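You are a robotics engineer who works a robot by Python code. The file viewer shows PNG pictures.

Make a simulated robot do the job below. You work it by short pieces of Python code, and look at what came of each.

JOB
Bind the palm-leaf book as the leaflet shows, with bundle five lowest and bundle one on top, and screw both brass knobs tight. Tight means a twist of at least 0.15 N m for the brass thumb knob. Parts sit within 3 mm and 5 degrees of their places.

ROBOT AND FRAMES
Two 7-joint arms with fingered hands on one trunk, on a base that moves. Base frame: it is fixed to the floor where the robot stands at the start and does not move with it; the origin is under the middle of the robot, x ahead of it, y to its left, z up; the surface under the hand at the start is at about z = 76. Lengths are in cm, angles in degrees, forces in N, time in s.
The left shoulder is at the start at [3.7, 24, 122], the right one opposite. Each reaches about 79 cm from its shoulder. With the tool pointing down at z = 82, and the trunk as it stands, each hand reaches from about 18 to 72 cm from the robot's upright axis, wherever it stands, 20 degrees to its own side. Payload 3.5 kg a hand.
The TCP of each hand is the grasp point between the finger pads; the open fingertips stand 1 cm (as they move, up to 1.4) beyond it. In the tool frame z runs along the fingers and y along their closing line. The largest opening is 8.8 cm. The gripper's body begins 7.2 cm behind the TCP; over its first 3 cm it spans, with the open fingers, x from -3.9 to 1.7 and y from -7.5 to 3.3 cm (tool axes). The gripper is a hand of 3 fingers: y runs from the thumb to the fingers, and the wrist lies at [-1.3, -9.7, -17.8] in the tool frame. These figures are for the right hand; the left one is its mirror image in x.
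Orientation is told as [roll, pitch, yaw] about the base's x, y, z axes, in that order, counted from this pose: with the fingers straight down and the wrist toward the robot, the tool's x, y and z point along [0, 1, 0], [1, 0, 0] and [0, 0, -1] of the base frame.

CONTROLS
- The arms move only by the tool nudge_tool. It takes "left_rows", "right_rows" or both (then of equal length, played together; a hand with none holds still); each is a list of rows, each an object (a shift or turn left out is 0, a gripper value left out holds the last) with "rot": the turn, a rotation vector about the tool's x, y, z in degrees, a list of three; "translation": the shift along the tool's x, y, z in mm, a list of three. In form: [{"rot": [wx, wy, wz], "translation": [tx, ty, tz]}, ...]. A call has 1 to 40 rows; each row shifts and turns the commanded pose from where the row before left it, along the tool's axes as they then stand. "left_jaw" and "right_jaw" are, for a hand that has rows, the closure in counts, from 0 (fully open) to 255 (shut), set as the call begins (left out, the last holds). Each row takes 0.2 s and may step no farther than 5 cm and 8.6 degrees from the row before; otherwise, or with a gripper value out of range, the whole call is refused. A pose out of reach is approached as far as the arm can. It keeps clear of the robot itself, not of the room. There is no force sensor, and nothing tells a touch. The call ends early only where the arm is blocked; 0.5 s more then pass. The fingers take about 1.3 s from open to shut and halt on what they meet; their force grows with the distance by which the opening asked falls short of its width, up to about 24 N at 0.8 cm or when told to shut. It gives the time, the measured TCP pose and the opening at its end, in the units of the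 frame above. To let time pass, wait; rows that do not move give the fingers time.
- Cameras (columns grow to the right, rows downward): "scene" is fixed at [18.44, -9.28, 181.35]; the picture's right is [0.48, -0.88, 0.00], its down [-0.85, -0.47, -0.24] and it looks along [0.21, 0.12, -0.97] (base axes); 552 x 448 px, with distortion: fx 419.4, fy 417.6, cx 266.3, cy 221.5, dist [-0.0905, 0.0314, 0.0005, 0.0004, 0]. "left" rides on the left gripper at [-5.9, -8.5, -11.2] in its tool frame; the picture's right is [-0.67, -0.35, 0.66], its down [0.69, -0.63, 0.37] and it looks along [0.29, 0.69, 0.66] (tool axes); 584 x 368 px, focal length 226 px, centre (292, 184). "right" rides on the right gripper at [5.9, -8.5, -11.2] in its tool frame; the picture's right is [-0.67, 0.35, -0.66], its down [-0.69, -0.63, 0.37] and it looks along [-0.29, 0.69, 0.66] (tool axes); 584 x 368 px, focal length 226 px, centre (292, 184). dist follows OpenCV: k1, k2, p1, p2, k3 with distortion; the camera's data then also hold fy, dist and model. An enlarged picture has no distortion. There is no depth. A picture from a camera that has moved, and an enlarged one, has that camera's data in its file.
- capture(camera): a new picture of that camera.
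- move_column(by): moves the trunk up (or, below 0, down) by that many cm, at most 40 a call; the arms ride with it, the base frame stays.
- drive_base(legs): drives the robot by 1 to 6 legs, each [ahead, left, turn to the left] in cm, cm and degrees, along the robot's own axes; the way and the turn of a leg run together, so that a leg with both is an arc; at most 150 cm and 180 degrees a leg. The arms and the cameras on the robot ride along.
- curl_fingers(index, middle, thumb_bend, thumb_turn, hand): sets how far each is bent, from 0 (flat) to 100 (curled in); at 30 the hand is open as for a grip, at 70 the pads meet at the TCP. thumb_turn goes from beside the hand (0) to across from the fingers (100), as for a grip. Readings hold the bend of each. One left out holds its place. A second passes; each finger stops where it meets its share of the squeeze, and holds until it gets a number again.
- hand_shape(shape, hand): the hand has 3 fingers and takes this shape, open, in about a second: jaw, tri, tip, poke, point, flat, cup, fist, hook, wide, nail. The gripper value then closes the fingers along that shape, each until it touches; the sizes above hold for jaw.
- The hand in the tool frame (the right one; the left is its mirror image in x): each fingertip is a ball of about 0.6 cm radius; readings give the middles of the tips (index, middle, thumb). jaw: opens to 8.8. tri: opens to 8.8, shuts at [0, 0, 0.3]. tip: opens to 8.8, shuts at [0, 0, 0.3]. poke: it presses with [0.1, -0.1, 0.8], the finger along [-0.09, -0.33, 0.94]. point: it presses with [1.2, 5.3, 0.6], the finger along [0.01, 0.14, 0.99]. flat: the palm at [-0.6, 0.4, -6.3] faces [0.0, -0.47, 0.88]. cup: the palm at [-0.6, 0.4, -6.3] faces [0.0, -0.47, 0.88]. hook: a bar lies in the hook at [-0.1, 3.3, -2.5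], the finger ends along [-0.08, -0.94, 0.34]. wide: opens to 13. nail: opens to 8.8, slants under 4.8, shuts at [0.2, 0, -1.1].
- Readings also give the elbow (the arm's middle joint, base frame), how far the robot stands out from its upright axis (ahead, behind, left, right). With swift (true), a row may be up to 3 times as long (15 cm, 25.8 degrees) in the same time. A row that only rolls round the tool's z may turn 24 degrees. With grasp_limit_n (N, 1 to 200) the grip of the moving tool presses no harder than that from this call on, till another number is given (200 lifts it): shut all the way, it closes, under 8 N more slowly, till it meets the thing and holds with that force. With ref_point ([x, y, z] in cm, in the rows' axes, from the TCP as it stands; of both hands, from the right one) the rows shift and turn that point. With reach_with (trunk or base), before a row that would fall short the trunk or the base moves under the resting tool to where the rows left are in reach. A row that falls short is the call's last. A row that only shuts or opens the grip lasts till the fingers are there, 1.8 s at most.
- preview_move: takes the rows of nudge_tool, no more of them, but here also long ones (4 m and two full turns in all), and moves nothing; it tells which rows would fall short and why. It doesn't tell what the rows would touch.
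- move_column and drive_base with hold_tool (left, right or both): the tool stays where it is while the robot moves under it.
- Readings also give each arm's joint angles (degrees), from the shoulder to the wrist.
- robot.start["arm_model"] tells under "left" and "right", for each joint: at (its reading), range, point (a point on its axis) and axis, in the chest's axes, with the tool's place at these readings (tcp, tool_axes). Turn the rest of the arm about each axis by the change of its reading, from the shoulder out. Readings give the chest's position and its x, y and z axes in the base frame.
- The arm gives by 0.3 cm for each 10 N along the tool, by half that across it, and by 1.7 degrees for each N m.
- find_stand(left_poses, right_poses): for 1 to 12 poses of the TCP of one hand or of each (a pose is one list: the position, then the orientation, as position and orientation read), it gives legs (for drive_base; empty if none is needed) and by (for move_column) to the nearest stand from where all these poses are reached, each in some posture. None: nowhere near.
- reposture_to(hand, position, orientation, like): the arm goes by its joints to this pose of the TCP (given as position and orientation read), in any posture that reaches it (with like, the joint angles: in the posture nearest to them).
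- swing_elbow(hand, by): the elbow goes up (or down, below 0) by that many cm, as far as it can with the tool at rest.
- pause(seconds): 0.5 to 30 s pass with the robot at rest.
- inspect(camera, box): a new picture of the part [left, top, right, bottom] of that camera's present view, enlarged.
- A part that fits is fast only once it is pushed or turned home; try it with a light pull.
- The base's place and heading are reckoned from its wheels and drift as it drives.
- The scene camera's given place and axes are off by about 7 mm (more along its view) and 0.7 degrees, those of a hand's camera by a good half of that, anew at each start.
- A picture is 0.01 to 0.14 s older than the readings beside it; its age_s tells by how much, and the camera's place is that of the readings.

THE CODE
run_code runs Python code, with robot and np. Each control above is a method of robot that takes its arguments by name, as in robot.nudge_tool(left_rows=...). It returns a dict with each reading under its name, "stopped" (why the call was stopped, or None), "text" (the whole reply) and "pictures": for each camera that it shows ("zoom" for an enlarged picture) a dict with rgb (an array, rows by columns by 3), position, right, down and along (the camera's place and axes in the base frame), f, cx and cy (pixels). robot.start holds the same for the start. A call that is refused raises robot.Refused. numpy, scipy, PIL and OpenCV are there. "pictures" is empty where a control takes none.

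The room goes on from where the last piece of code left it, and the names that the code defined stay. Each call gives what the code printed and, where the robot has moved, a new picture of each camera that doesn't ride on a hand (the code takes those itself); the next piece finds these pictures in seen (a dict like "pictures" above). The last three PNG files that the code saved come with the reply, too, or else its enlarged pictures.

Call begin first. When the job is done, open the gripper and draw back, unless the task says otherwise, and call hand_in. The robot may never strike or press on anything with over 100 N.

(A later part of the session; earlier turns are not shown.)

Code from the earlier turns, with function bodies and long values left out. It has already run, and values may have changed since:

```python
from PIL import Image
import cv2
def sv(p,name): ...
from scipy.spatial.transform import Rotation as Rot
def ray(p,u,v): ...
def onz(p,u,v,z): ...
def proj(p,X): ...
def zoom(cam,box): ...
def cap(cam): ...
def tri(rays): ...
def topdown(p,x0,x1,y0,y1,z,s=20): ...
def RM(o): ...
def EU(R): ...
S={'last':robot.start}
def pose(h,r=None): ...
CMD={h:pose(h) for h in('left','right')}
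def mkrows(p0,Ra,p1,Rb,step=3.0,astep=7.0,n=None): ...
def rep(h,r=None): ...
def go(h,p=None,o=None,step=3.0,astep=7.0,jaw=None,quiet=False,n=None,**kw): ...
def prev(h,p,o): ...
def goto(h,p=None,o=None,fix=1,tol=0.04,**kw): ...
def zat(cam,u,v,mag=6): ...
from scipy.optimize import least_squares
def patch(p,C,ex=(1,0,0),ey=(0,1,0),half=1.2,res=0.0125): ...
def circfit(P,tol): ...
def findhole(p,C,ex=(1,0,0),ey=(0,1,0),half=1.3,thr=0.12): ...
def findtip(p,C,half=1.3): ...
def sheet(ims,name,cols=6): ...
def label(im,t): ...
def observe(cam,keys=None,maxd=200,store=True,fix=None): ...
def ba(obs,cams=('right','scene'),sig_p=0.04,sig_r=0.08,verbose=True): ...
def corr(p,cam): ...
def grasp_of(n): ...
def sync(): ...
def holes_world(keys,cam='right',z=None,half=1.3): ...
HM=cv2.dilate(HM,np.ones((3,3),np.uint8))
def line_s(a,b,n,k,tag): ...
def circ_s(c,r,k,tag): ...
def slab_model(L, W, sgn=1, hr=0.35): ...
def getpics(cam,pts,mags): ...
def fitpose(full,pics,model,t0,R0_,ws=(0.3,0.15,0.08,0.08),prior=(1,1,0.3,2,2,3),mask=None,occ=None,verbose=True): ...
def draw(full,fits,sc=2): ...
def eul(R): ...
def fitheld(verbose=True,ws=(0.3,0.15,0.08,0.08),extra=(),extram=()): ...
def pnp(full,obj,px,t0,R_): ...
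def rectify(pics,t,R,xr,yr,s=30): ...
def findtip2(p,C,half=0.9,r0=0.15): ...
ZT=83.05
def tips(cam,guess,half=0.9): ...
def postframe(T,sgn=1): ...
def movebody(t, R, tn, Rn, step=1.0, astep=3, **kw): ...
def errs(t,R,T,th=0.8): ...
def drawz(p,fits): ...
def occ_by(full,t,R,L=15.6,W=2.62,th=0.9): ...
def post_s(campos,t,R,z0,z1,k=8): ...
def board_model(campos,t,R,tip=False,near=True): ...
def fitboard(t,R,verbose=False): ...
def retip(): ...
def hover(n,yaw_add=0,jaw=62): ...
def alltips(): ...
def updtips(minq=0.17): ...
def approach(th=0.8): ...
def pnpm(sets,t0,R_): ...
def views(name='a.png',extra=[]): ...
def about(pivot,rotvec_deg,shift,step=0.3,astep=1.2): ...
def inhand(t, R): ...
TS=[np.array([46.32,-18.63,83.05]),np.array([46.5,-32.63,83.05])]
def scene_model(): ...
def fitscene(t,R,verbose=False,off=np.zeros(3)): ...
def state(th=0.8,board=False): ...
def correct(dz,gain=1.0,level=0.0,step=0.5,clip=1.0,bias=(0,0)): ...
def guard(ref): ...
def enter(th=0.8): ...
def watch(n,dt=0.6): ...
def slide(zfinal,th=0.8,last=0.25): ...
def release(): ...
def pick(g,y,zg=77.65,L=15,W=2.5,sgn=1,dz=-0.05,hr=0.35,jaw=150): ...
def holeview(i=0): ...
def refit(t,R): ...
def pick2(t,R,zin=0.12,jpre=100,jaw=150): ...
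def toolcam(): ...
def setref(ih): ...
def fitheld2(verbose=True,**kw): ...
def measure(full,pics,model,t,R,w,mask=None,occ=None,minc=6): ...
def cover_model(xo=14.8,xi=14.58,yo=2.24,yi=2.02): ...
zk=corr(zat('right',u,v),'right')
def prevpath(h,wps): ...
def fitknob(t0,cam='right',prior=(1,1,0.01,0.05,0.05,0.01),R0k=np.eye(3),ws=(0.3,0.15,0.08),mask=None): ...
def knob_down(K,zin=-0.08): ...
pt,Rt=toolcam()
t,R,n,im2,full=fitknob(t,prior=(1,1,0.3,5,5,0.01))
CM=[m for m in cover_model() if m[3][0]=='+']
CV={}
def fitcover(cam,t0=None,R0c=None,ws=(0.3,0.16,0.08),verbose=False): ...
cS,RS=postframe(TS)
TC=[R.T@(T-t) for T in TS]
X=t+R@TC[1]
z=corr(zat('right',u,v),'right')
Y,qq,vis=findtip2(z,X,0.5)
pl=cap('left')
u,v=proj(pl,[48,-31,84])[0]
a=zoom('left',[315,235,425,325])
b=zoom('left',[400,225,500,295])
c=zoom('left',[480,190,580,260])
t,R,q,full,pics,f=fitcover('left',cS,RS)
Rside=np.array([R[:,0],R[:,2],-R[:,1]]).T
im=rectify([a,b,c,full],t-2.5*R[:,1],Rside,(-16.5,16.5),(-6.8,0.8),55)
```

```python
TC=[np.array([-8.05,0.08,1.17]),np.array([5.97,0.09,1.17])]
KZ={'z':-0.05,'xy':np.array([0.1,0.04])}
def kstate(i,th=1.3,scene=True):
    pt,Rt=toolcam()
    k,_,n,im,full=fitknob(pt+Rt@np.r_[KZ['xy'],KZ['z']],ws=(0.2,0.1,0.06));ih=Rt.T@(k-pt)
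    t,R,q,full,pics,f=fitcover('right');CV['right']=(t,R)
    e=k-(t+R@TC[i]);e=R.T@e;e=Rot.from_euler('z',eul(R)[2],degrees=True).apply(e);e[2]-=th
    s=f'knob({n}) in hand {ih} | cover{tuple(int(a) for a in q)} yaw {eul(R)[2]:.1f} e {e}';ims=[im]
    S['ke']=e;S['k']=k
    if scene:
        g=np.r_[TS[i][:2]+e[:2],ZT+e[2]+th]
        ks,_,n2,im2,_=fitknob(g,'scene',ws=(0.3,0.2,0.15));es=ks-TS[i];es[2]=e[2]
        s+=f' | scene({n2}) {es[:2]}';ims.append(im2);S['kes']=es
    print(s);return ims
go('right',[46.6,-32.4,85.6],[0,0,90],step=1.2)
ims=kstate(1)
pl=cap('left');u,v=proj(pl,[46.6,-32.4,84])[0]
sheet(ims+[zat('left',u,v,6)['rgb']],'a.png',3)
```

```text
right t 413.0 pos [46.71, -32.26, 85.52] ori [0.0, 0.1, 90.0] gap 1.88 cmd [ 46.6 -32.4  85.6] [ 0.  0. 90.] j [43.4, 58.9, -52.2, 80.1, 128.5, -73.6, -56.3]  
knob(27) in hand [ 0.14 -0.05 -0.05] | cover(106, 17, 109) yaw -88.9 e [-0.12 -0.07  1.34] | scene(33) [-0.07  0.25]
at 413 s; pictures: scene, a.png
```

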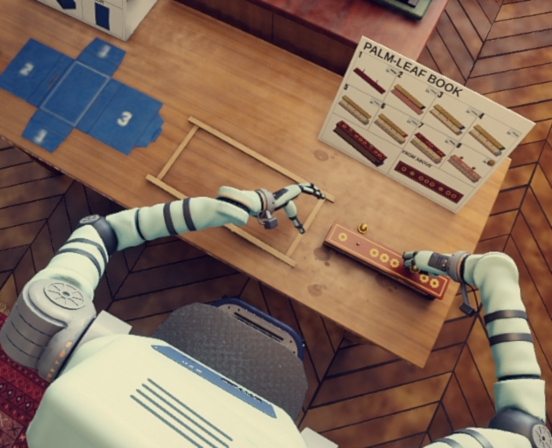

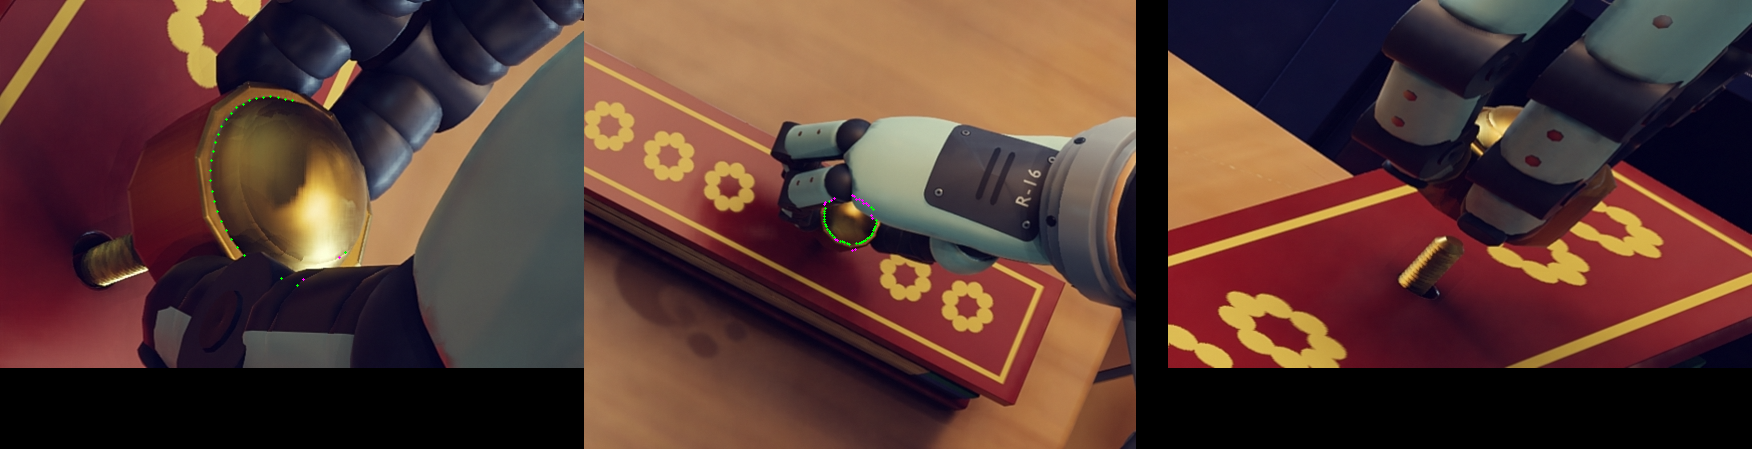

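```python
ps=corr(cap('scene'),'scene');g=np.r_[TS[1][:2],ZT+S['ke'][2]+1.3];u,v=proj(ps,g)[0];zs2=corr(zat('scene',u,v),'scene')
im,n,res=patch(zs2,g,ex=(0,-1,0),ey=(-1,0,0),half=2,res=0.006)
im=np.clip(im.astype(float)*2.2,0,255).astype(np.uint8)
c=(int(n/2-S['kes'][1]/res),int(n/2-S['kes'][0]/res))
cv2.circle(im,c,int(1.02/res),(0,255,0),1);cv2.circle(im,c,int(1.22/res),(0,255,255),1);cv2.drawMarker(im,(n//2,n//2),(255,255,255))
pr=corr(cap('right'),'right');u,v=proj(pr,S['k'])[0];zr=corr(zat('right',u-4,v),'right')
b=cv2.resize(np.clip(zr['rgb'].astype(float)*1.6,0,255).astype(np.uint8),None,fx=2,fy=2,interpolation=cv2.INTER_CUBIC)
Image.fromarray(im).save('a.png');Image.fromarray(b).save('b.png')
Image.fromarray(cv2.resize(zk['rgb'],None,fx=2,fy=2,interpolation=cv2.INTER_CUBIC)).save('c.png')
```

```text
at 413 s; pictures: a.png, b.png, c.png
```

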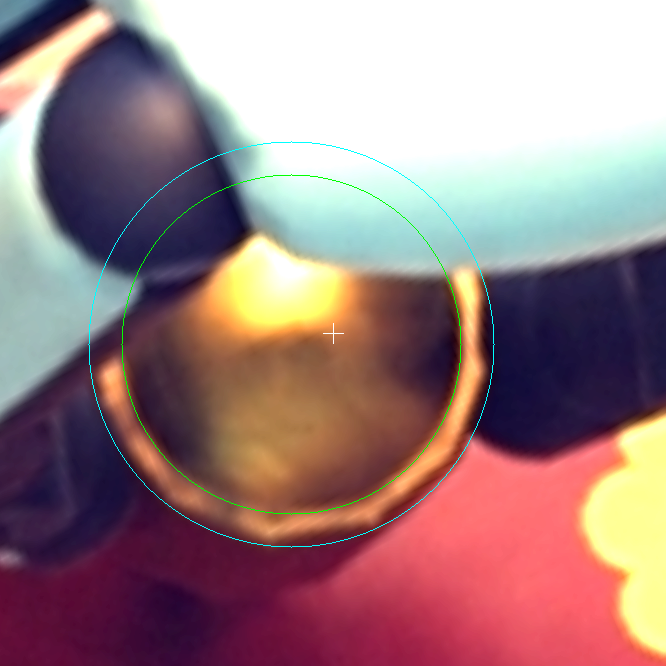

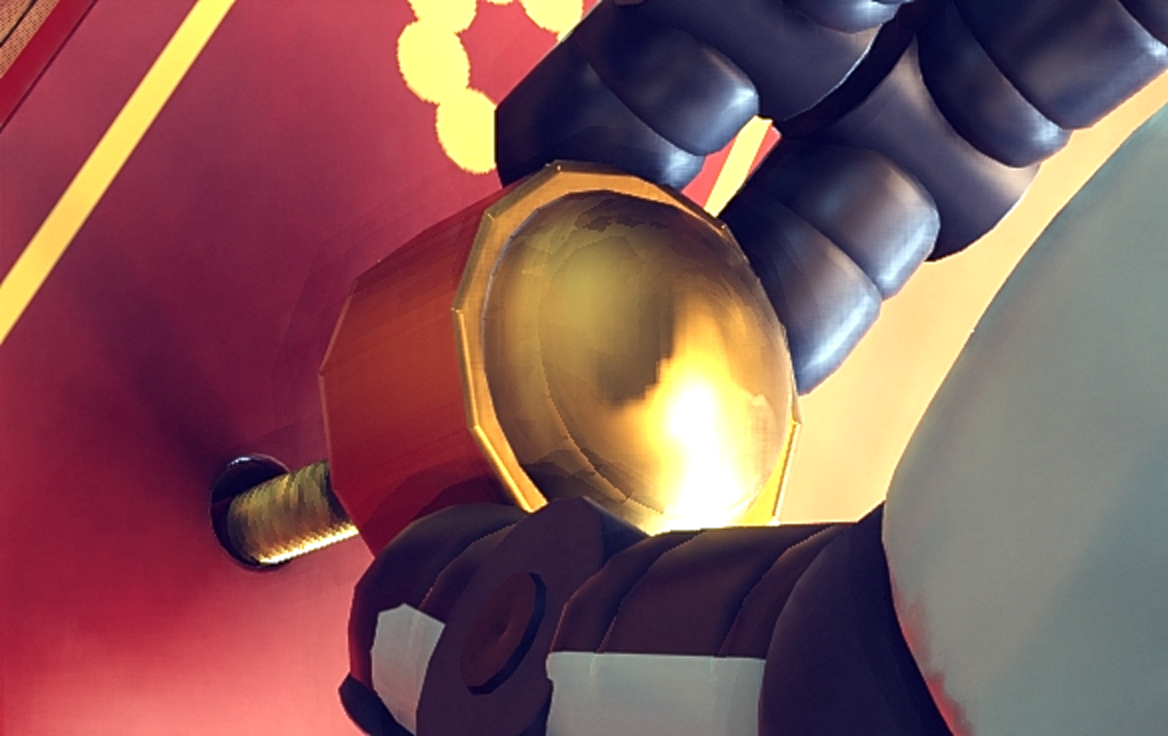

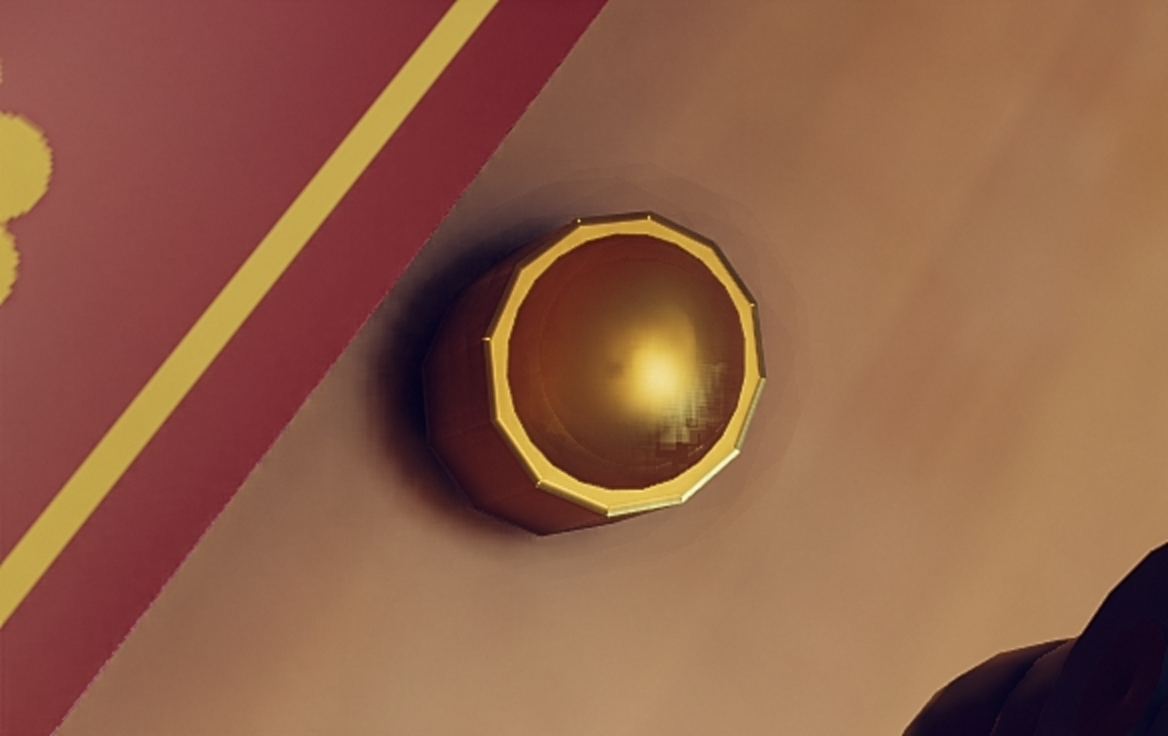

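```python
def kpnp(p,top,bot,t0,Rtop=1.225,tilt=True,z=None):
    best=None
    for ph in range(0,360,30):
        def f(x):
            R=Rot.from_rotvec(np.radians([x[3],x[4],0])).as_matrix();r=[]
            Rr=x[7] if z is not None else Rtop
            for lst,rad,zz in((top,Rr,0),(bot,Rr+0.01,-x[6])):
                for k,px in lst:
                    a=np.radians(x[5]+30*k);r+=list(proj(p,x[:3]+R@np.array([rad*np.cos(a),rad*np.sin(a),zz]))[0]-np.array(px)/2)
            r+=[x[3]*(0.05 if tilt else 10),x[4]*(0.05 if tilt else 10),(x[2]-z)*100 if z is not None else x[7]-Rtop]
            return np.array(r)
        s=least_squares(f,np.r_[t0,0,0,ph,1.1,Rtop])
        if best is None or s.cost<best.cost:best=s
    return best.x,np.sqrt((best.fun**2).mean())
top=list(enumerate([(579,220),(517,268),(487,339),(496,419),(539,484),(609,515),(683,501),(737,452),(765,378),(753,305),(716,245),(650,215)]))
bot=[(1,(456,296)),(2,(424,365)),(3,(430,443)),(4,(474,503)),(5,(541,535))]
print(kpnp(zk,top,bot,[52.2,-32.2,77],tilt=False))
print(kpnp(zk,top,bot,[52.2,-32.2,77],tilt=False,z=76.9))
top=[(0,(556,162)),(1,(487,208)),(2,(456,310)),(3,(474,427)),(4,(531,510)),(8,(799,422))];bot=[(1,(353,283)),(2,(320,375)),(3,(331,480))]
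pt,Rt=toolcam()
for Rtop in(1.2,1.225):
    x,e=kpnp(zr,top,bot,S['k'],Rtop);print(x,e,Rt.T@(x[:3]-pt))
```

```text
(array([ 52.27, -32.14,  77.04,   0.  ,   0.01, 148.41,   1.29,   1.23]), np.float64(0.5929174737264727))
(array([ 52.31, -32.09,  76.9 ,  -0.  ,   0.01, 328.41,   1.33,  -1.24]), np.float64(0.5805489038078323))
[ 46.71 -32.01  85.24   0.22  -2.66 144.07   1.38   1.2 ] 1.7269622687327422 [0.02 0.19 0.23]
[ 46.83 -31.83  85.01   0.22  -2.66 144.07   1.41   1.23] 1.726877978128336 [-0.1   0.37  0.46]
at 413 s; pictures: none, as the robot has not moved
```

```python
KZ={'z':0.27,'xy':np.array([-0.02,0.2])}
def kmove(dz,gain=0.7,step=0.2,clip=0.4):
    e=(S['ke']+S['kes'])/2 if np.abs(S['ke']-S['kes'])[:2].max()<0.25 else S['ke']
    d=-np.clip(gain*e,-clip,clip);d[2]=dz
    go('right',CMD['right'][0]+d,step=step,quiet=True);r=S['last'];print('  ->',r['right_position'],r['right_finger_gap'])
kstate(1,1.35)
kmove(-0.3);kstate(1,1.35)
kmove(-0.2);kstate(1,1.35)
kmove(0.2-S['ke'][2]);ims=kstate(1,1.35)
def lview(P=None,mag=6):
    pl=cap('left');u,v=proj(pl,P)[0];return zat('left',u,v,mag)['rgb']
sheet(ims+[lview([46.6,-32.4,83.3])],'a.png',3)
```

```text
knob(30) in hand [0.01 0.19 0.27] | cover(105, 17, 108) yaw -88.9 e [0.01 0.17 0.97] | scene(36) [0.01 0.17]
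  -> [46.6, -32.46, 85.23] 1.88
knob(30) in hand [0.01 0.19 0.27] | cover(105, 17, 107) yaw -89.0 e [-0.03  0.05  0.75] | scene(28) [-0.04  0.05]
  -> [46.62, -32.44, 85.11] 1.85
knob(29) in hand [-0.04  0.2   0.27] | cover(104, 17, 104) yaw -88.9 e [ 0.05 -0.03  0.49] | scene(35) [ 0.05 -0.03]
  -> [46.59, -32.6, 84.86] 2.0
knob(28) in hand [-0.06  0.2   0.27] | cover(104, 17, 105) yaw -89.0 e [ 0.03 -0.05  0.28] | scene(36) [ 0.03 -0.1 ]
at 416 s; pictures: scene, a.png
```

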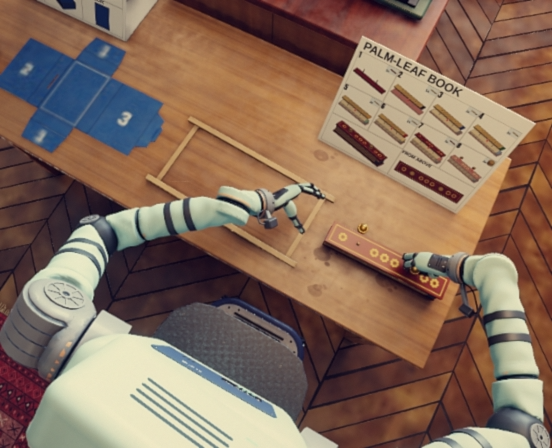

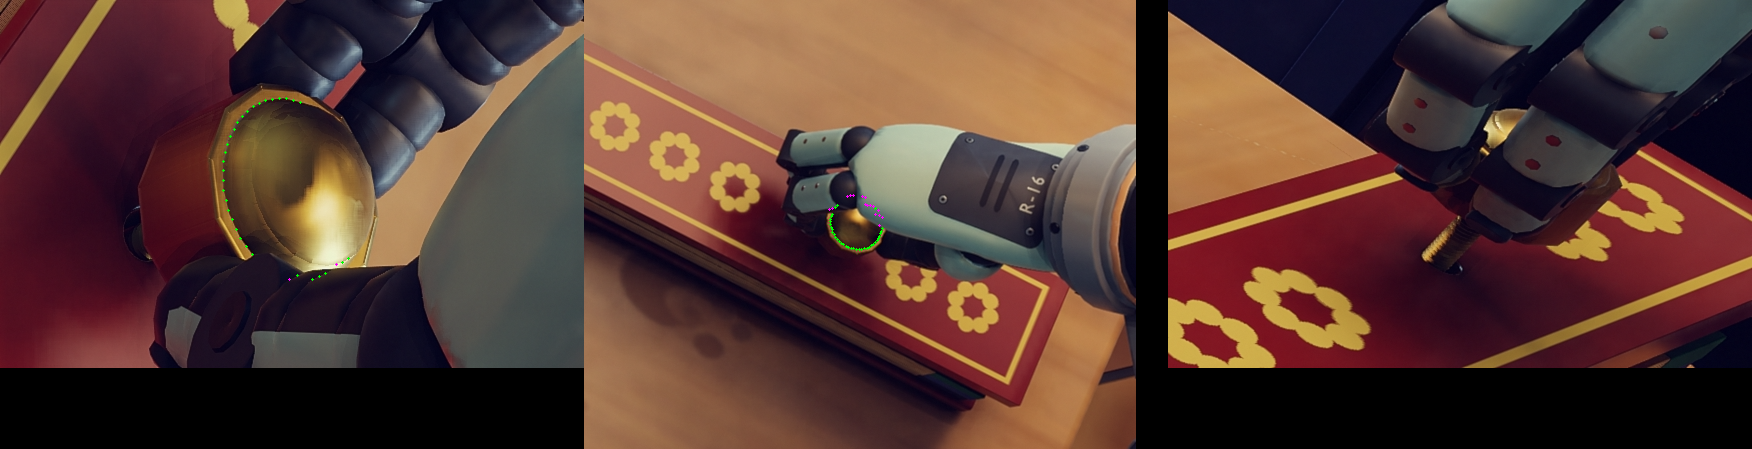

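```python
out=[]
for i in range(4):
    kmove(-0.22,gain=0.5,step=0.12,clip=0.08);ims=kstate(1,1.35);out.append(ims[0]);
    pt,Rt=toolcam();ih=Rt.T@(S['k']-pt)
    if ih[1]>0.33:break
sheet(out[-3:]+[lview([46.6,-32.4,83.3])],'a.png',2)
```

```text
-> [46.47, -32.55, 84.61] 2.01
knob(30) in hand [-0.07  0.24  0.27] | cover(103, 17, 104) yaw -88.9 e [-0.03  0.02 -0.06] | scene(36) [-0.02 -0.04]
  -> [46.54, -32.58, 84.43] 2.01
knob(30) in hand [-0.07  0.24  0.27] | cover(103, 17, 104) yaw -89.0 e [ 0.02  0.03 -0.19] | scene(36) [ 0.03 -0.03]
  -> [46.71, -32.6, 84.06] 2.01
knob(30) in hand [-0.07  0.24  0.27] | cover(101, 16, 102) yaw -89.0 e [ 0.05  0.01 -0.49] | scene(33) [ 0.06 -0.04]
  -> [46.61, -32.65, 83.93] 1.99
knob(31) in hand [-0.01  0.24  0.27] | cover(99, 15, 102) yaw -89.0 e [-0.03 -0.01 -0.59] | scene(34) [-0.04 -0.05]
at 419 s; pictures: scene, a.png
```

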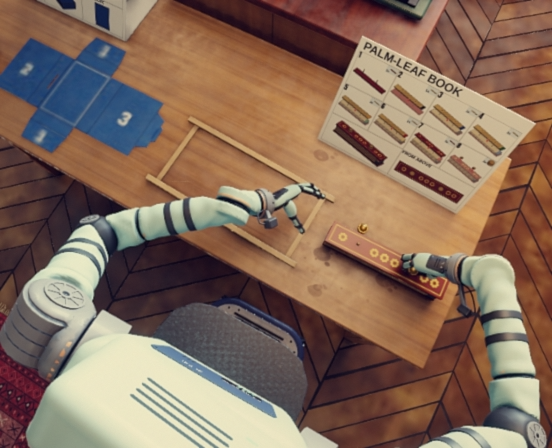

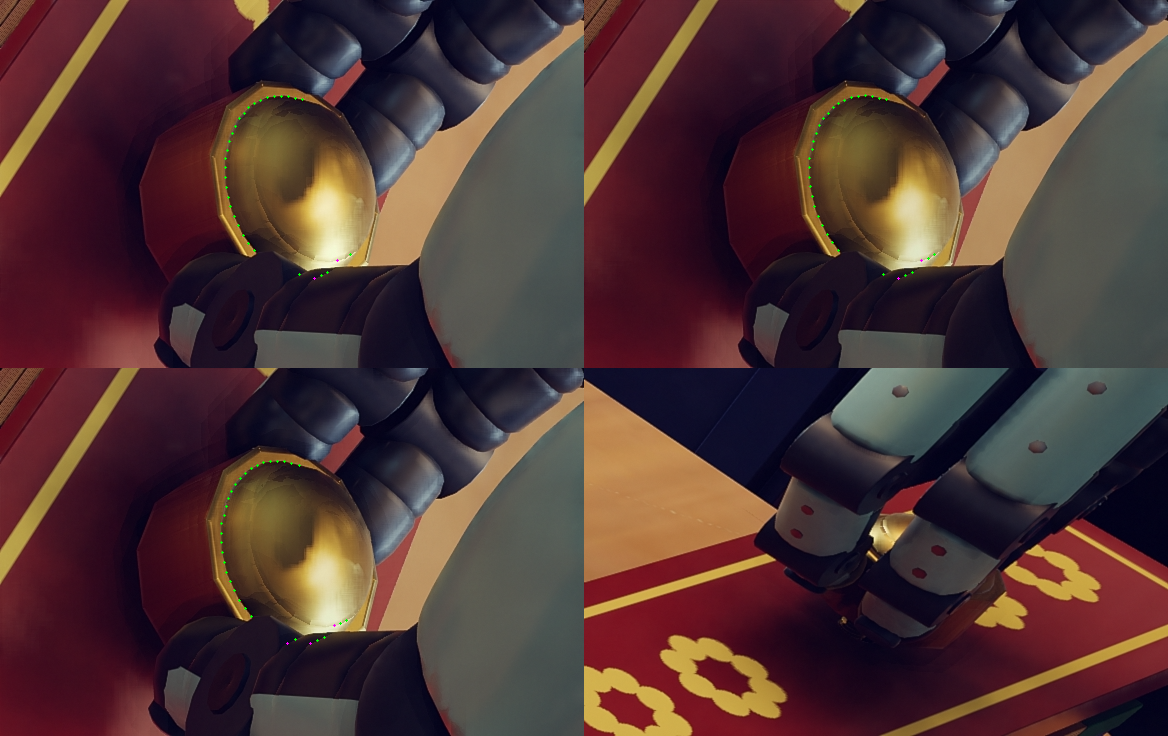

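```python
kmove(-0.15,gain=0.5,step=0.1,clip=0.05);ims=kstate(1,1.35);rep('right')
sheet(ims+[lview([46.6,-32.4,83.3])],'a.png',3)
```

```text
-> [46.55, -32.56, 83.88] 1.99
knob(30) in hand [-0.02  0.24  0.27] | cover(99, 15, 101) yaw -88.9 e [-0.05 -0.   -0.78] | scene(36) [-0.06 -0.05]
right t 419.4 pos [46.55, -32.56, 83.88] ori [0.1, 0.1, 90.0] gap 1.99 cmd [ 46.56 -32.47  83.78] [ 0.  0. 90.] j [42.1, 57.2, -52.1, 77.5, 127.8, -73.1, -58.8]
at 419 s; pictures: scene, a.png
```

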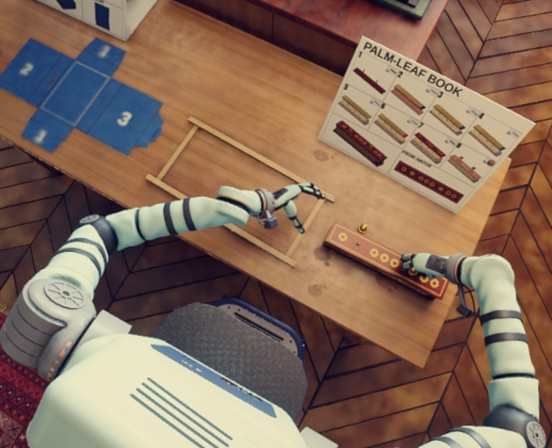

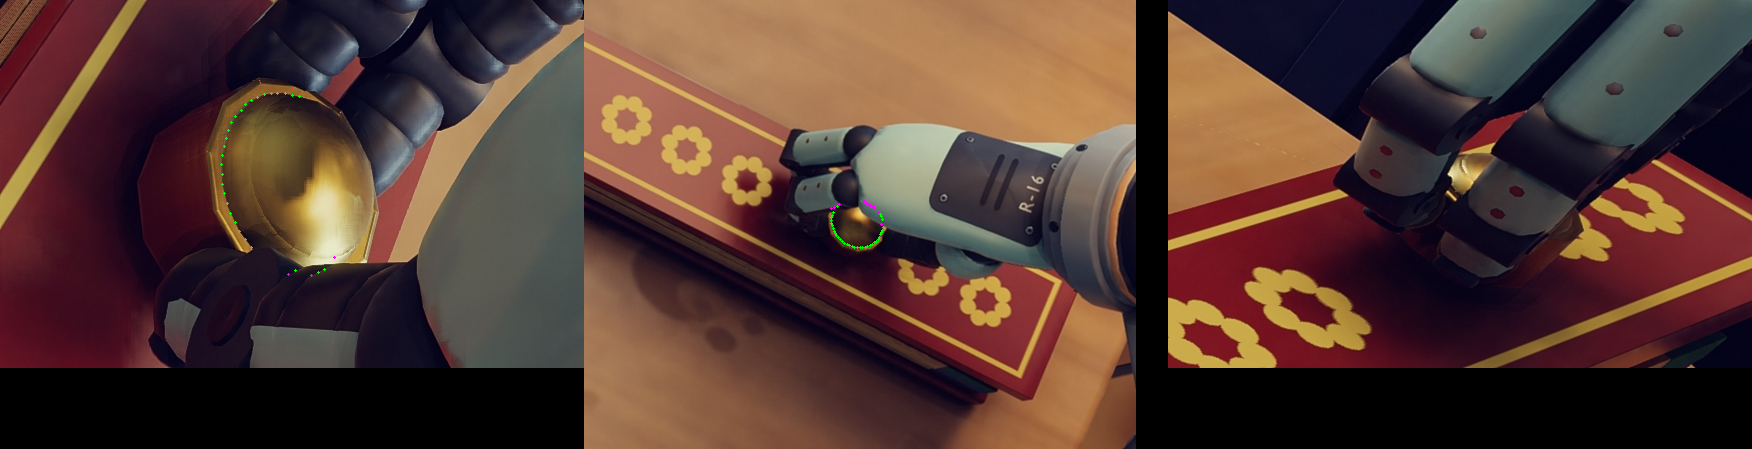

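```python
for i in range(2):
    kmove(-0.15,gain=0.5,step=0.1,clip=0.05);ims=kstate(1,1.35)
rep('right')
sheet(ims+[lview([46.6,-32.4,83.3])],'a.png',3)
```

```text
-> [46.62, -32.54, 83.65] 1.99
knob(31) in hand [-0.01  0.23  0.27] | cover(98, 15, 102) yaw -89.0 e [-0.03  0.04 -0.93] | scene(35) [-0.02 -0.01]
  -> [46.61, -32.49, 83.53] 1.99
knob(31) in hand [0.02 0.2  0.27] | cover(98, 15, 104) yaw -89.1 e [ 0.    0.02 -1.04] | scene(39) [-0.07 -0.03]
right t 420.4 pos [46.61, -32.49, 83.53] ori [0.1, 0.0, 90.0] gap 1.99 cmd [ 46.6  -32.46  83.48] [ 0.  0. 90.] j [42.2, 56.7, -52.1, 76.9, 127.7, -73.1, -59.1]
at 420 s; pictures: scene, a.png
```

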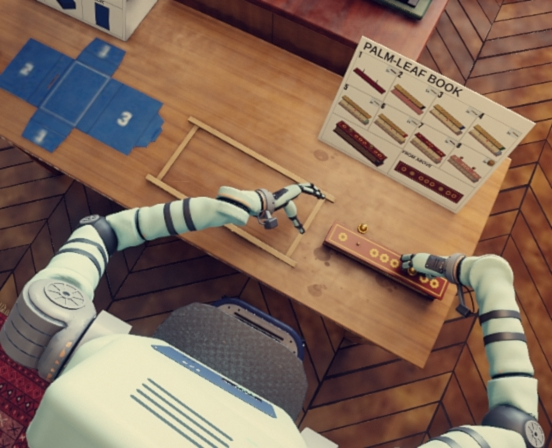

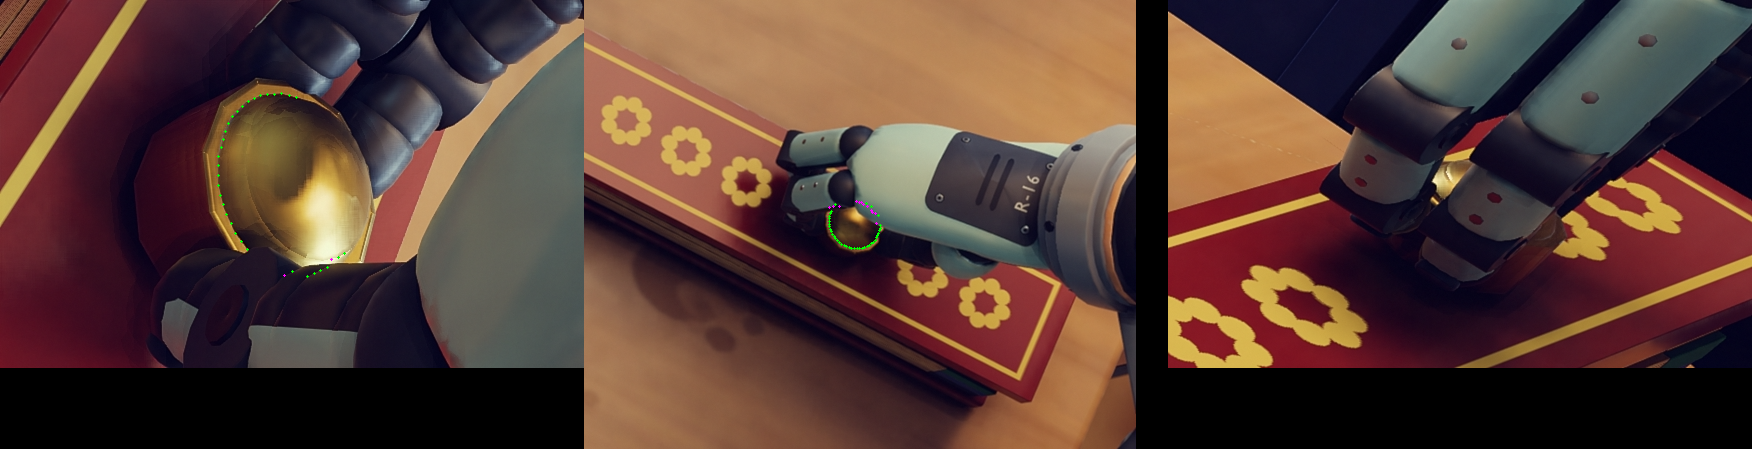

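```python
for i in range(2):
    kmove(-0.13,gain=0.5,step=0.1,clip=0.05);ims=kstate(1,1.35)
rep('right')
sheet(ims+[lview([46.6,-32.4,83.3])],'a.png',3)
```

```text
-> [46.6, -32.49, 83.5] 1.93
knob(30) in hand [-0.01  0.24  0.27] | cover(99, 15, 102) yaw -89.1 e [ 0.03  0.06 -1.1 ] | scene(36) [-0.06 -0.04]
  -> [46.58, -32.45, 83.48] 1.87
knob(28) in hand [-0.02  0.24  0.27] | cover(99, 15, 103) yaw -89.1 e [ 0.04  0.08 -1.13] | scene(39) [-0.05 -0.05]
right t 421.6 pos [46.58, -32.45, 83.48] ori [0.0, 0.1, 90.0] gap 1.87 cmd [ 46.63 -32.47  83.22] [ 0.  0. 90.] j [42.2, 56.5, -52.1, 76.7, 127.6, -73.1, -59.1]
at 422 s; pictures: scene, a.png
```

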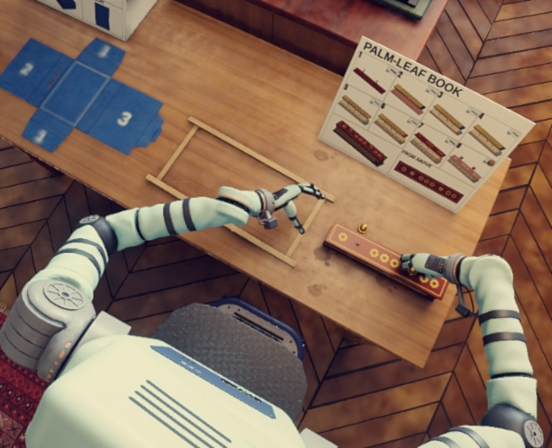

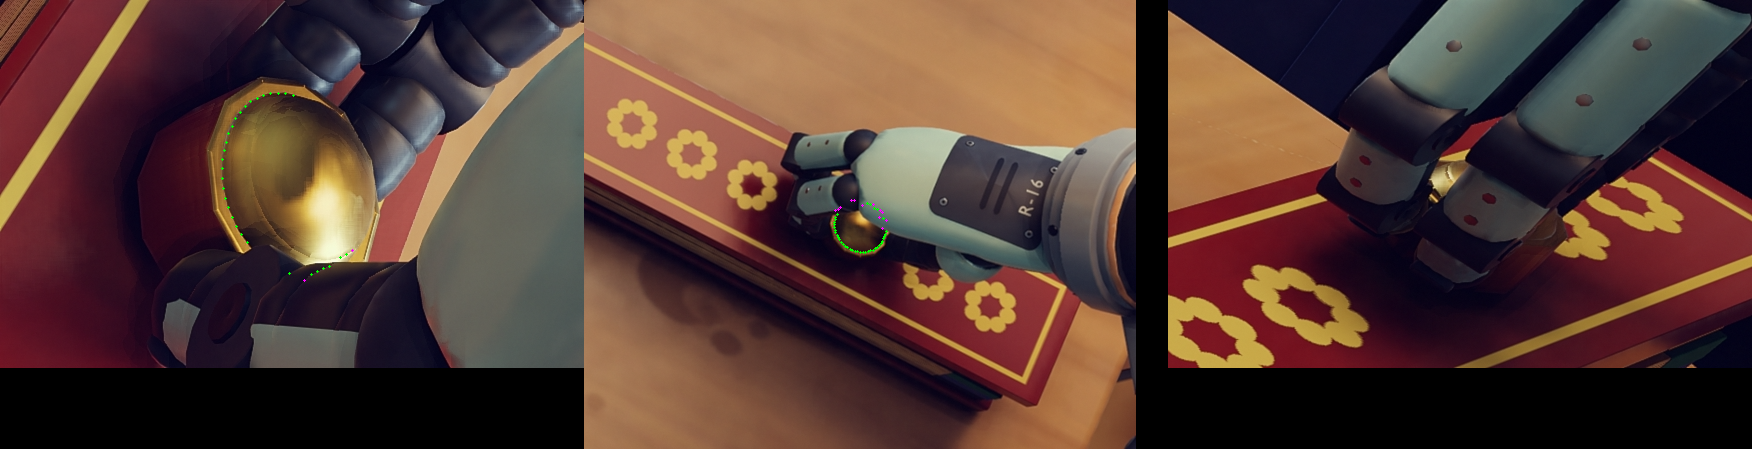

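```python
go('right',CMD['right'][0]+[0,0,0.13],step=0.1)
RL=RM([-50,0,1]);GL=np.array([46.23,-13.4,79.4])
go('left',GL-6*RL[:,2],RL,step=1.5)
a=cap('left')['rgb']
go('left',GL-2*RL[:,2],RL,step=1)
b=cap('left')['rgb'];c=zoom('scene',[305,200,385,270])['rgb']
sheet([a,b,c],'a.png',3)
```

```text
right t 422.2 pos [46.6, -32.45, 83.52] ori [0.1, 0.1, 90.0] gap 1.85 cmd [ 46.63 -32.47  83.35] [ 0.  0. 90.] j [42.1, 56.6, -52.1, 76.9, 127.6, -73.1, -59.0]  
left t 423.8 pos [45.93, -8.84, 83.11] ori [-49.7, 0.1, 0.9] gap 7.98 cmd [46.15 -8.8  83.26] [-50.   0.   1.] j [24.1, 21.0, -45.3, 91.7, 31.1, -36.7, 80.9]  
left t 424.9 pos [46.04, -11.92, 80.67] ori [-49.7, 0.1, 0.9] gap 7.98 cmd [ 46.2  -11.87  80.69] [-50.   0.   1.] j [24.5, 14.8, -46.0, 83.9, 26.7, -33.0, 79.4]
at 425 s; pictures: scene, a.png
```

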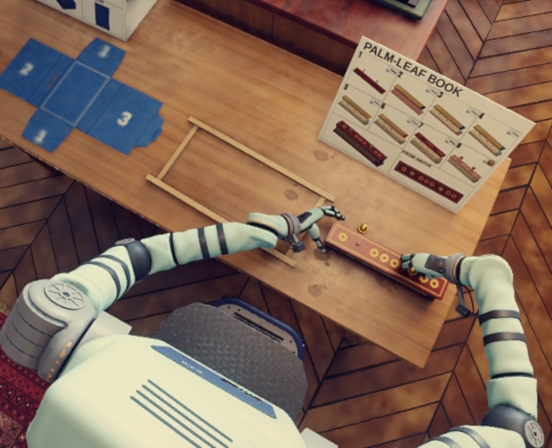

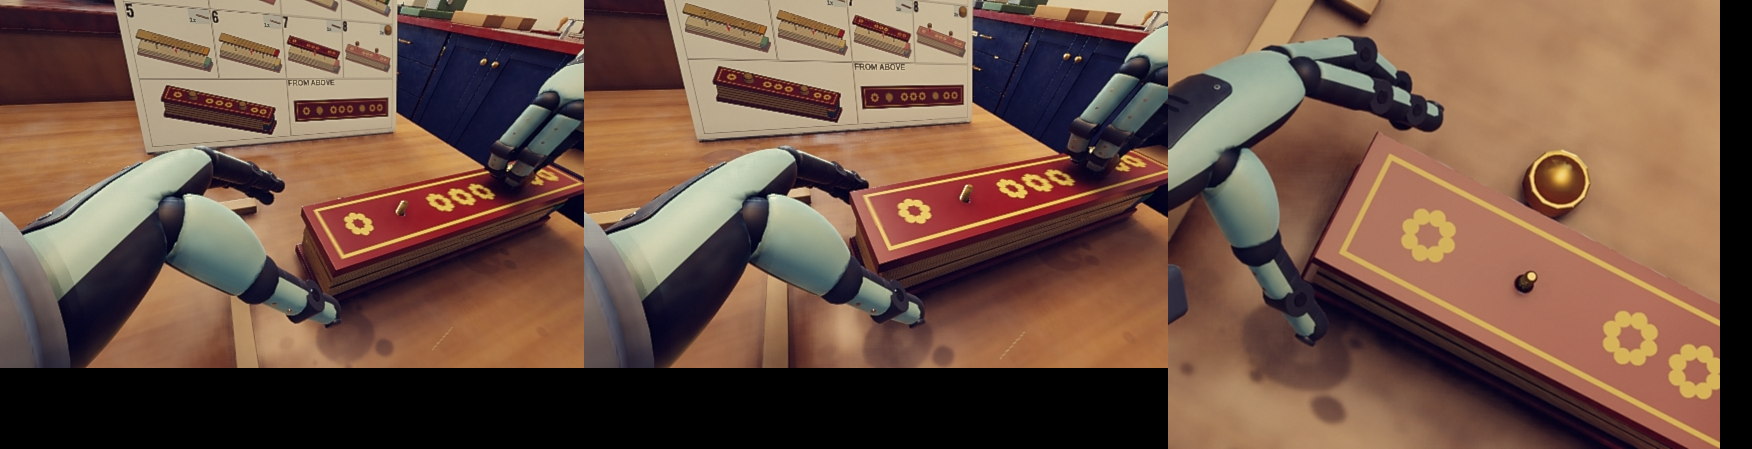

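```python
go('left',GL+0.4*RL[:,2]+[0.1,0,0],RL,step=0.8)
go('left',jaw=95,n=4);print(S['last']['left_fingertips'])
c=zoom('scene',[305,200,385,270])['rgb']
def book():
    t,R,q,full,pics,f=fitcover('scene');CV['scene']=(t,R)
    for i in(0,1):TS[i]=np.r_[(t+R@(TC[i]+[-0.03,-0.03,0]))[:2],ZT]
    return t,eul(R)[2],tuple(int(a) for a in q)
def turn(deg,dz=0.0,shift=(0,0),astep=5,piv=None):
    pc,Rc=CMD['right'];piv=np.r_[KZ['xy'] if piv is None else piv,0];c=pc+Rc@piv
    n=int(np.ceil(abs(deg)/astep));rows=[];p0,Ra=pc,Rc
    for i in range(1,n+1):
        Rb=Rot.from_euler('z',deg*i/n,degrees=True).as_matrix()@Rc;p1=c+np.r_[shift,dz]*i/n-Rb@piv
        rows+=mkrows(p0,Ra,p1,Rb,n=1);p0,Ra=p1,Rb
    r=robot.nudge_tool(right_rows=rows);S['last']=r
    CMD['right']=(p0,Ra) if not r['stopped'] else pose('right')
    print('turn ->',r['right_position'],r['right_orientation'],r['right_finger_gap'],r['right_fingertips'],r['stopped'] or '')
print(book())
out=[]
for i in range(2):
    turn(-25);ims=kstate(1,1.35,scene=False);print(book());out.append(ims[0])
sheet(out+[c,lview([46.6,-32.4,83.3])],'a.png',2)
```

```text
left t 426.2 pos [46.22, -13.6, 79.07] ori [-49.7, 0.1, 0.9] gap 7.92 cmd [ 46.34 -13.71  79.14] [-50.   0.   1.] j [25.3, 11.0, -46.4, 77.9, 23.9, -29.7, 78.3]  
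left t 427.5 pos [46.15, -13.64, 79.09] ori [-49.7, 0.1, 0.8] gap 6.79 cmd [ 46.34 -13.71  79.14] [-50.   0.   1.] j [25.2, 11.1, -46.4, 78.1, 24.1, -29.7, 78.2]  
[[-0.6, 3.43, 0.5], [0.88, 3.17, 0.42], [0.11, -2.98, 0.39]]
(array([ 46.46, -26.82,  81.75]), np.float64(-89.13898488577276), (108, 14, 133))
turn -> [46.52, -32.36, 83.56] [0.1, 0.2, 65.2] 1.86 [[0.53, 1.44, 0.25], [-0.64, 1.41, 0.34], [-0.09, -1.49, 0.21]] 
knob(27) in hand [-0.13  0.19  0.27] | cover(111, 14, 115) yaw -88.9 e [ 0.12 -0.2  -1.17]
(array([ 46.53, -26.84,  81.75]), np.float64(-89.09434995358367), (113, 16, 125))
turn -> [46.58, -32.52, 83.49] [-0.1, 0.0, 40.4] 1.61 [[0.71, 1.32, 0.37], [-0.69, 1.29, 0.33], [-0.17, -1.25, 0.21]] 
knob(21) in hand [0.14 0.13 0.27] | cover(112, 16, 113) yaw -89.6 e [ 0.04  0.15 -1.12]
(array([ 46.34, -26.85,  81.75]), np.float64(-89.67504203845199), (107, 14, 117))
at 431 s; pictures: scene, a.png
```

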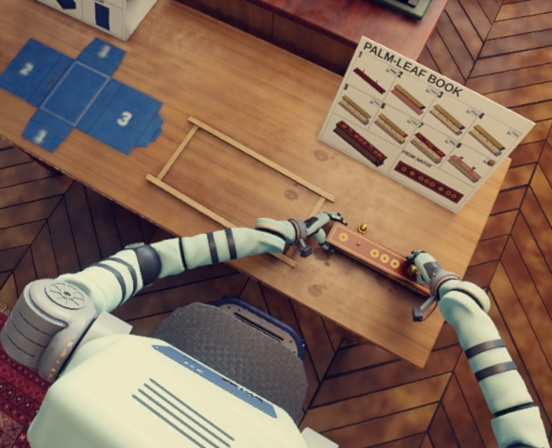

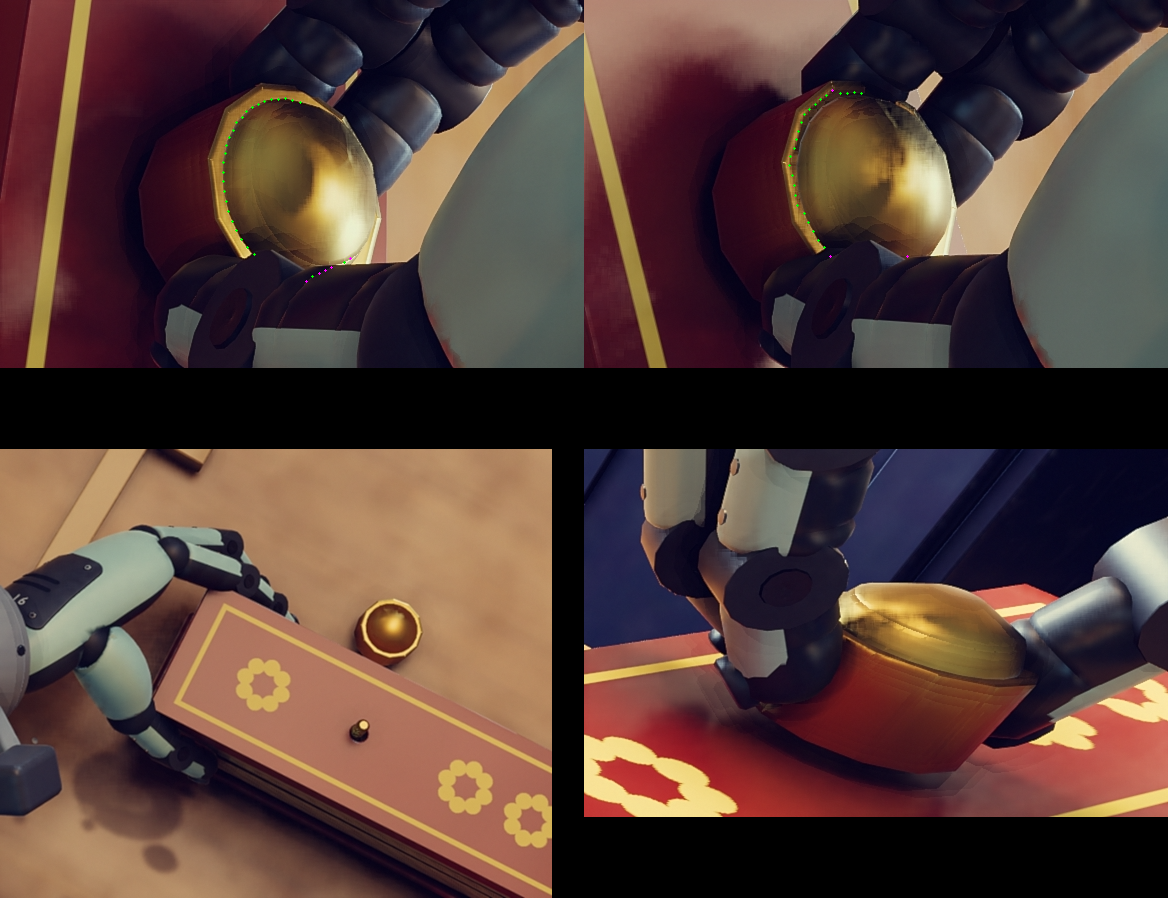

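```python
def kcenter(i,gap,zin=-0.12,tries=4,verbose=True):
    # knob i sits on its post; bring the open hand round it
    for j in range(tries):
        t,R,q,full,pics,f=fitcover('right');CV['right']=(t,R)
        k0=t+R@np.r_[TC[i][:2],gap+1.35]
        k,_,n,im,full=fitknob(k0,ws=(0.2,0.1,0.06));pt,Rt=toolcam();ih=Rt.T@(k-pt)
        if n<15: ih=Rt.T@(k0-pt)
        if verbose:print('  center',tuple(int(a) for a in q),n,'knob-post',(k-k0)[:2],'in hand',ih)
        d=ih-np.array([0,0.08,zin])
        if np.abs(d[:2]).max()<0.1 and abs(d[2])<0.08:break
        assert np.abs(d).max()<1.2
        if j==tries-1:break
        pc,Rc=CMD['right'];go('right',pc+Rc@(d*0.8),step=0.3,quiet=True)
    return im
go('right',jaw=150,n=4)
g0=lview([46.6,-32.4,82.6])
KZ['xy']=np.array([0,0.1])
turn(150,dz=0.2,astep=8)
g1=lview([46.6,-32.4,82.6])
im=kcenter(1,0.15);rep('right')
sheet([g0,g1,im,cap('right')['rgb']],'a.png',2)
```

```text
right t 432.5 pos [46.46, -32.39, 83.33] ori [0.0, 0.0, 40.4] gap 3.66 cmd [ 46.48 -32.38  83.35] [ 0.  0. 40.] j [36.0, 66.6, -56.9, 99.7, 76.4, -38.3, 10.5]  
turn -> [46.67, -32.27, 83.5] [0.0, -0.1, -170.0] 3.67 [[0.71, 2.43, 0.23], [-0.69, 2.29, 0.26], [0.05, -2.36, 0.19]] 
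  center (86, 14, 86) 23 knob-post [-0.02  0.08] in hand [-0.06  0.3   0.26]
  center (86, 14, 86) 24 knob-post [-0.02  0.09] in hand [ 0.01  0.08 -0.07]
right t 437.4 pos [46.4, -32.27, 83.2] ori [0.0, -0.1, -170.1] gap 3.67 cmd [ 46.47 -32.28  83.25] [   0.    0. -170.] j [60.7, 35.7, -66.2, 53.7, 137.0, -136.8, -109.0]
at 437 s; pictures: scene, a.png
```

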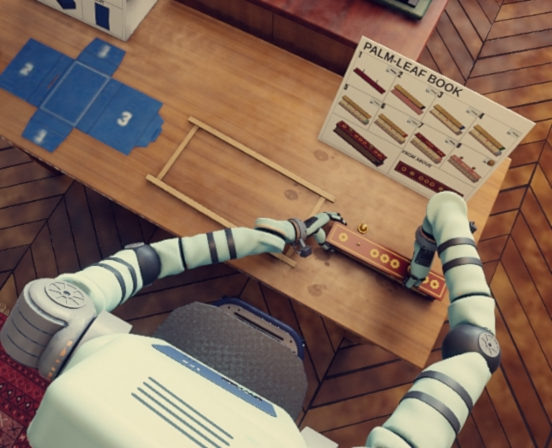

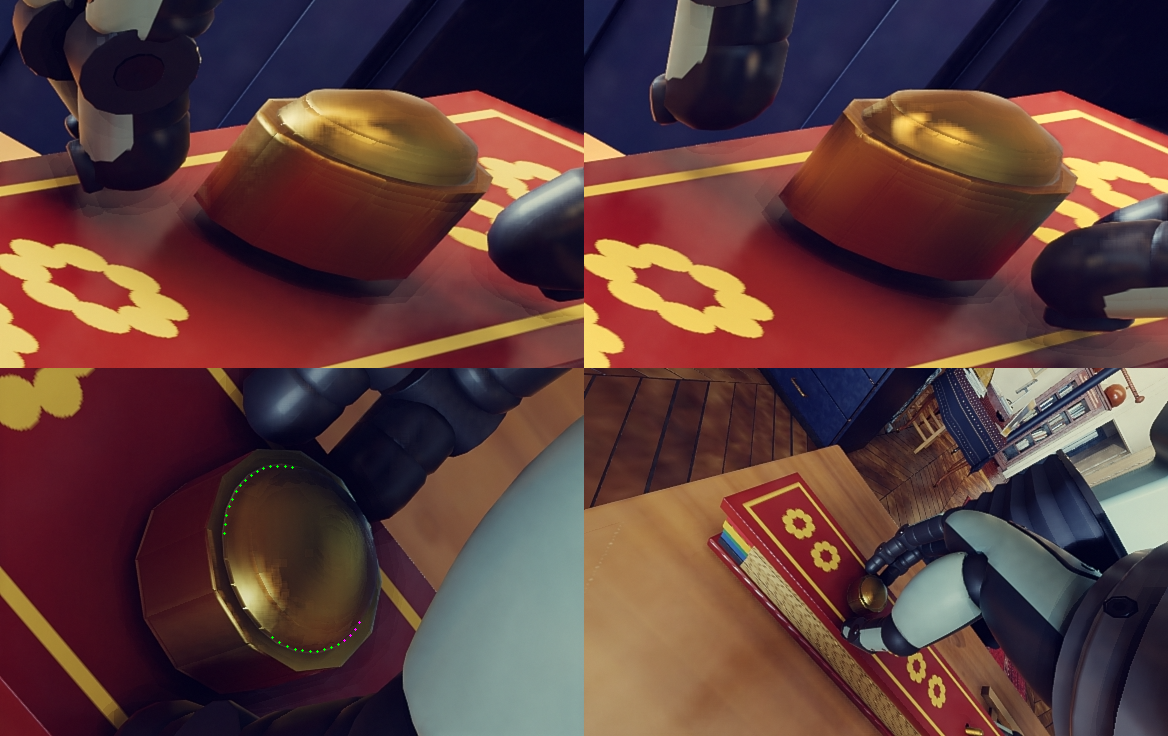

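```python
def kcrop(txt=''):
    z=zoom('right',[238,190,335,251])['rgb'][:, 60:460]
    z=(255*(z/255.)**0.7).astype(np.uint8)
    return label(cv2.resize(z,(330,304),interpolation=cv2.INTER_AREA),txt)
def stroke(total,chunk=22.5,dz=0.0,maxyaw=1.8):
    out=[kcrop('0')];b0=book();done=0
    while done<total-1e-6:
        turn(-chunk,dz=dz);done+=chunk;b=book();print('   book',b,'dyaw %.2f'%(b[1]-b0[1]))
        out.append(kcrop('%.0f'%done))
        if abs(b[1]-b0[1])>maxyaw or S['last']['stopped']:break
    return out
go('right',jaw=218,n=6);print(S['last']['right_fingertips'])
out=stroke(157.5)
sheet(out,'a.png',4);sheet([lview([46.6,-32.4,82.6])],'b.png')
```

```text
right t 439.4 pos [46.42, -32.23, 83.24] ori [0.0, -0.2, -170.2] gap 1.86 cmd [ 46.47 -32.28  83.25] [   0.    0. -170.] j [60.8, 35.8, -66.2, 53.9, 137.0, -136.8, -108.9]  
[[0.65, 1.54, 0.28], [-0.81, 1.39, 0.18], [-0.06, -1.45, 0.09]]
turn -> [46.41, -32.3, 83.24] [0.3, -0.1, 168.0] 1.86 [[0.65, 1.54, 0.28], [-0.81, 1.39, 0.18], [-0.06, -1.45, 0.09]] 
   book (array([ 46.19, -26.86,  81.75]), np.float64(-90.01089900413133), (118, 14, 135)) dyaw -0.16
turn -> [46.44, -32.46, 83.36] [0.3, 0.0, 145.1] 1.85 [[0.65, 1.54, 0.28], [-0.81, 1.39, 0.18], [-0.16, -1.28, 0.19]] 
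   book (array([ 46.17, -26.88,  81.75]), np.float64(-90.02486589077039), (121, 14, 138)) dyaw -0.18
turn -> [46.44, -32.55, 83.31] [0.1, 0.1, 122.7] 1.79 [[0.65, 1.54, 0.28], [-0.81, 1.39, 0.18], [-0.01, -1.3, 0.21]] 
   book (array([ 46.13, -26.89,  81.75]), np.float64(-90.21065702413055), (121, 14, 138)) dyaw -0.36
turn -> [46.44, -32.58, 83.26] [-0.1, -0.2, 100.0] 1.79 [[0.65, 1.54, 0.28], [-0.75, 1.31, 0.23], [-0.03, -1.44, 0.26]] 
   book (array([ 46.15, -26.87,  81.75]), np.float64(-90.14075946114676), (114, 14, 137)) dyaw -0.29
turn -> [46.38, -32.5, 83.19] [0.1, 0.2, 77.4] 1.94 [[0.65, 1.54, 0.28], [-0.75, 1.31, 0.23], [-0.03, -1.44, 0.26]] 
   book (array([ 46.12, -26.86,  81.75]), np.float64(-90.15190387237222), (113, 14, 132)) dyaw -0.30
turn -> [46.19, -32.69, 83.21] [0.0, 0.1, 55.4] 1.82 [[0.75, 1.45, 0.21], [-0.75, 1.31, 0.23], [-0.03, -1.44, 0.26]] 
   book (array([ 46.13, -26.86,  81.75]), np.float64(-90.22054357425328), (114, 17, 121)) dyaw -0.37
turn -> [46.25, -32.59, 83.07] [0.3, 0.2, 32.3] 1.82 [[0.75, 1.45, 0.21], [-0.75, 1.31, 0.23], [-0.03, -1.44, 0.26]] 
   book (array([ 46.14, -26.81,  81.75]), np.float64(-90.14305797819333), (106, 15, 119)) dyaw -0.30
at 449 s; pictures: scene, a.png, b.png
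```

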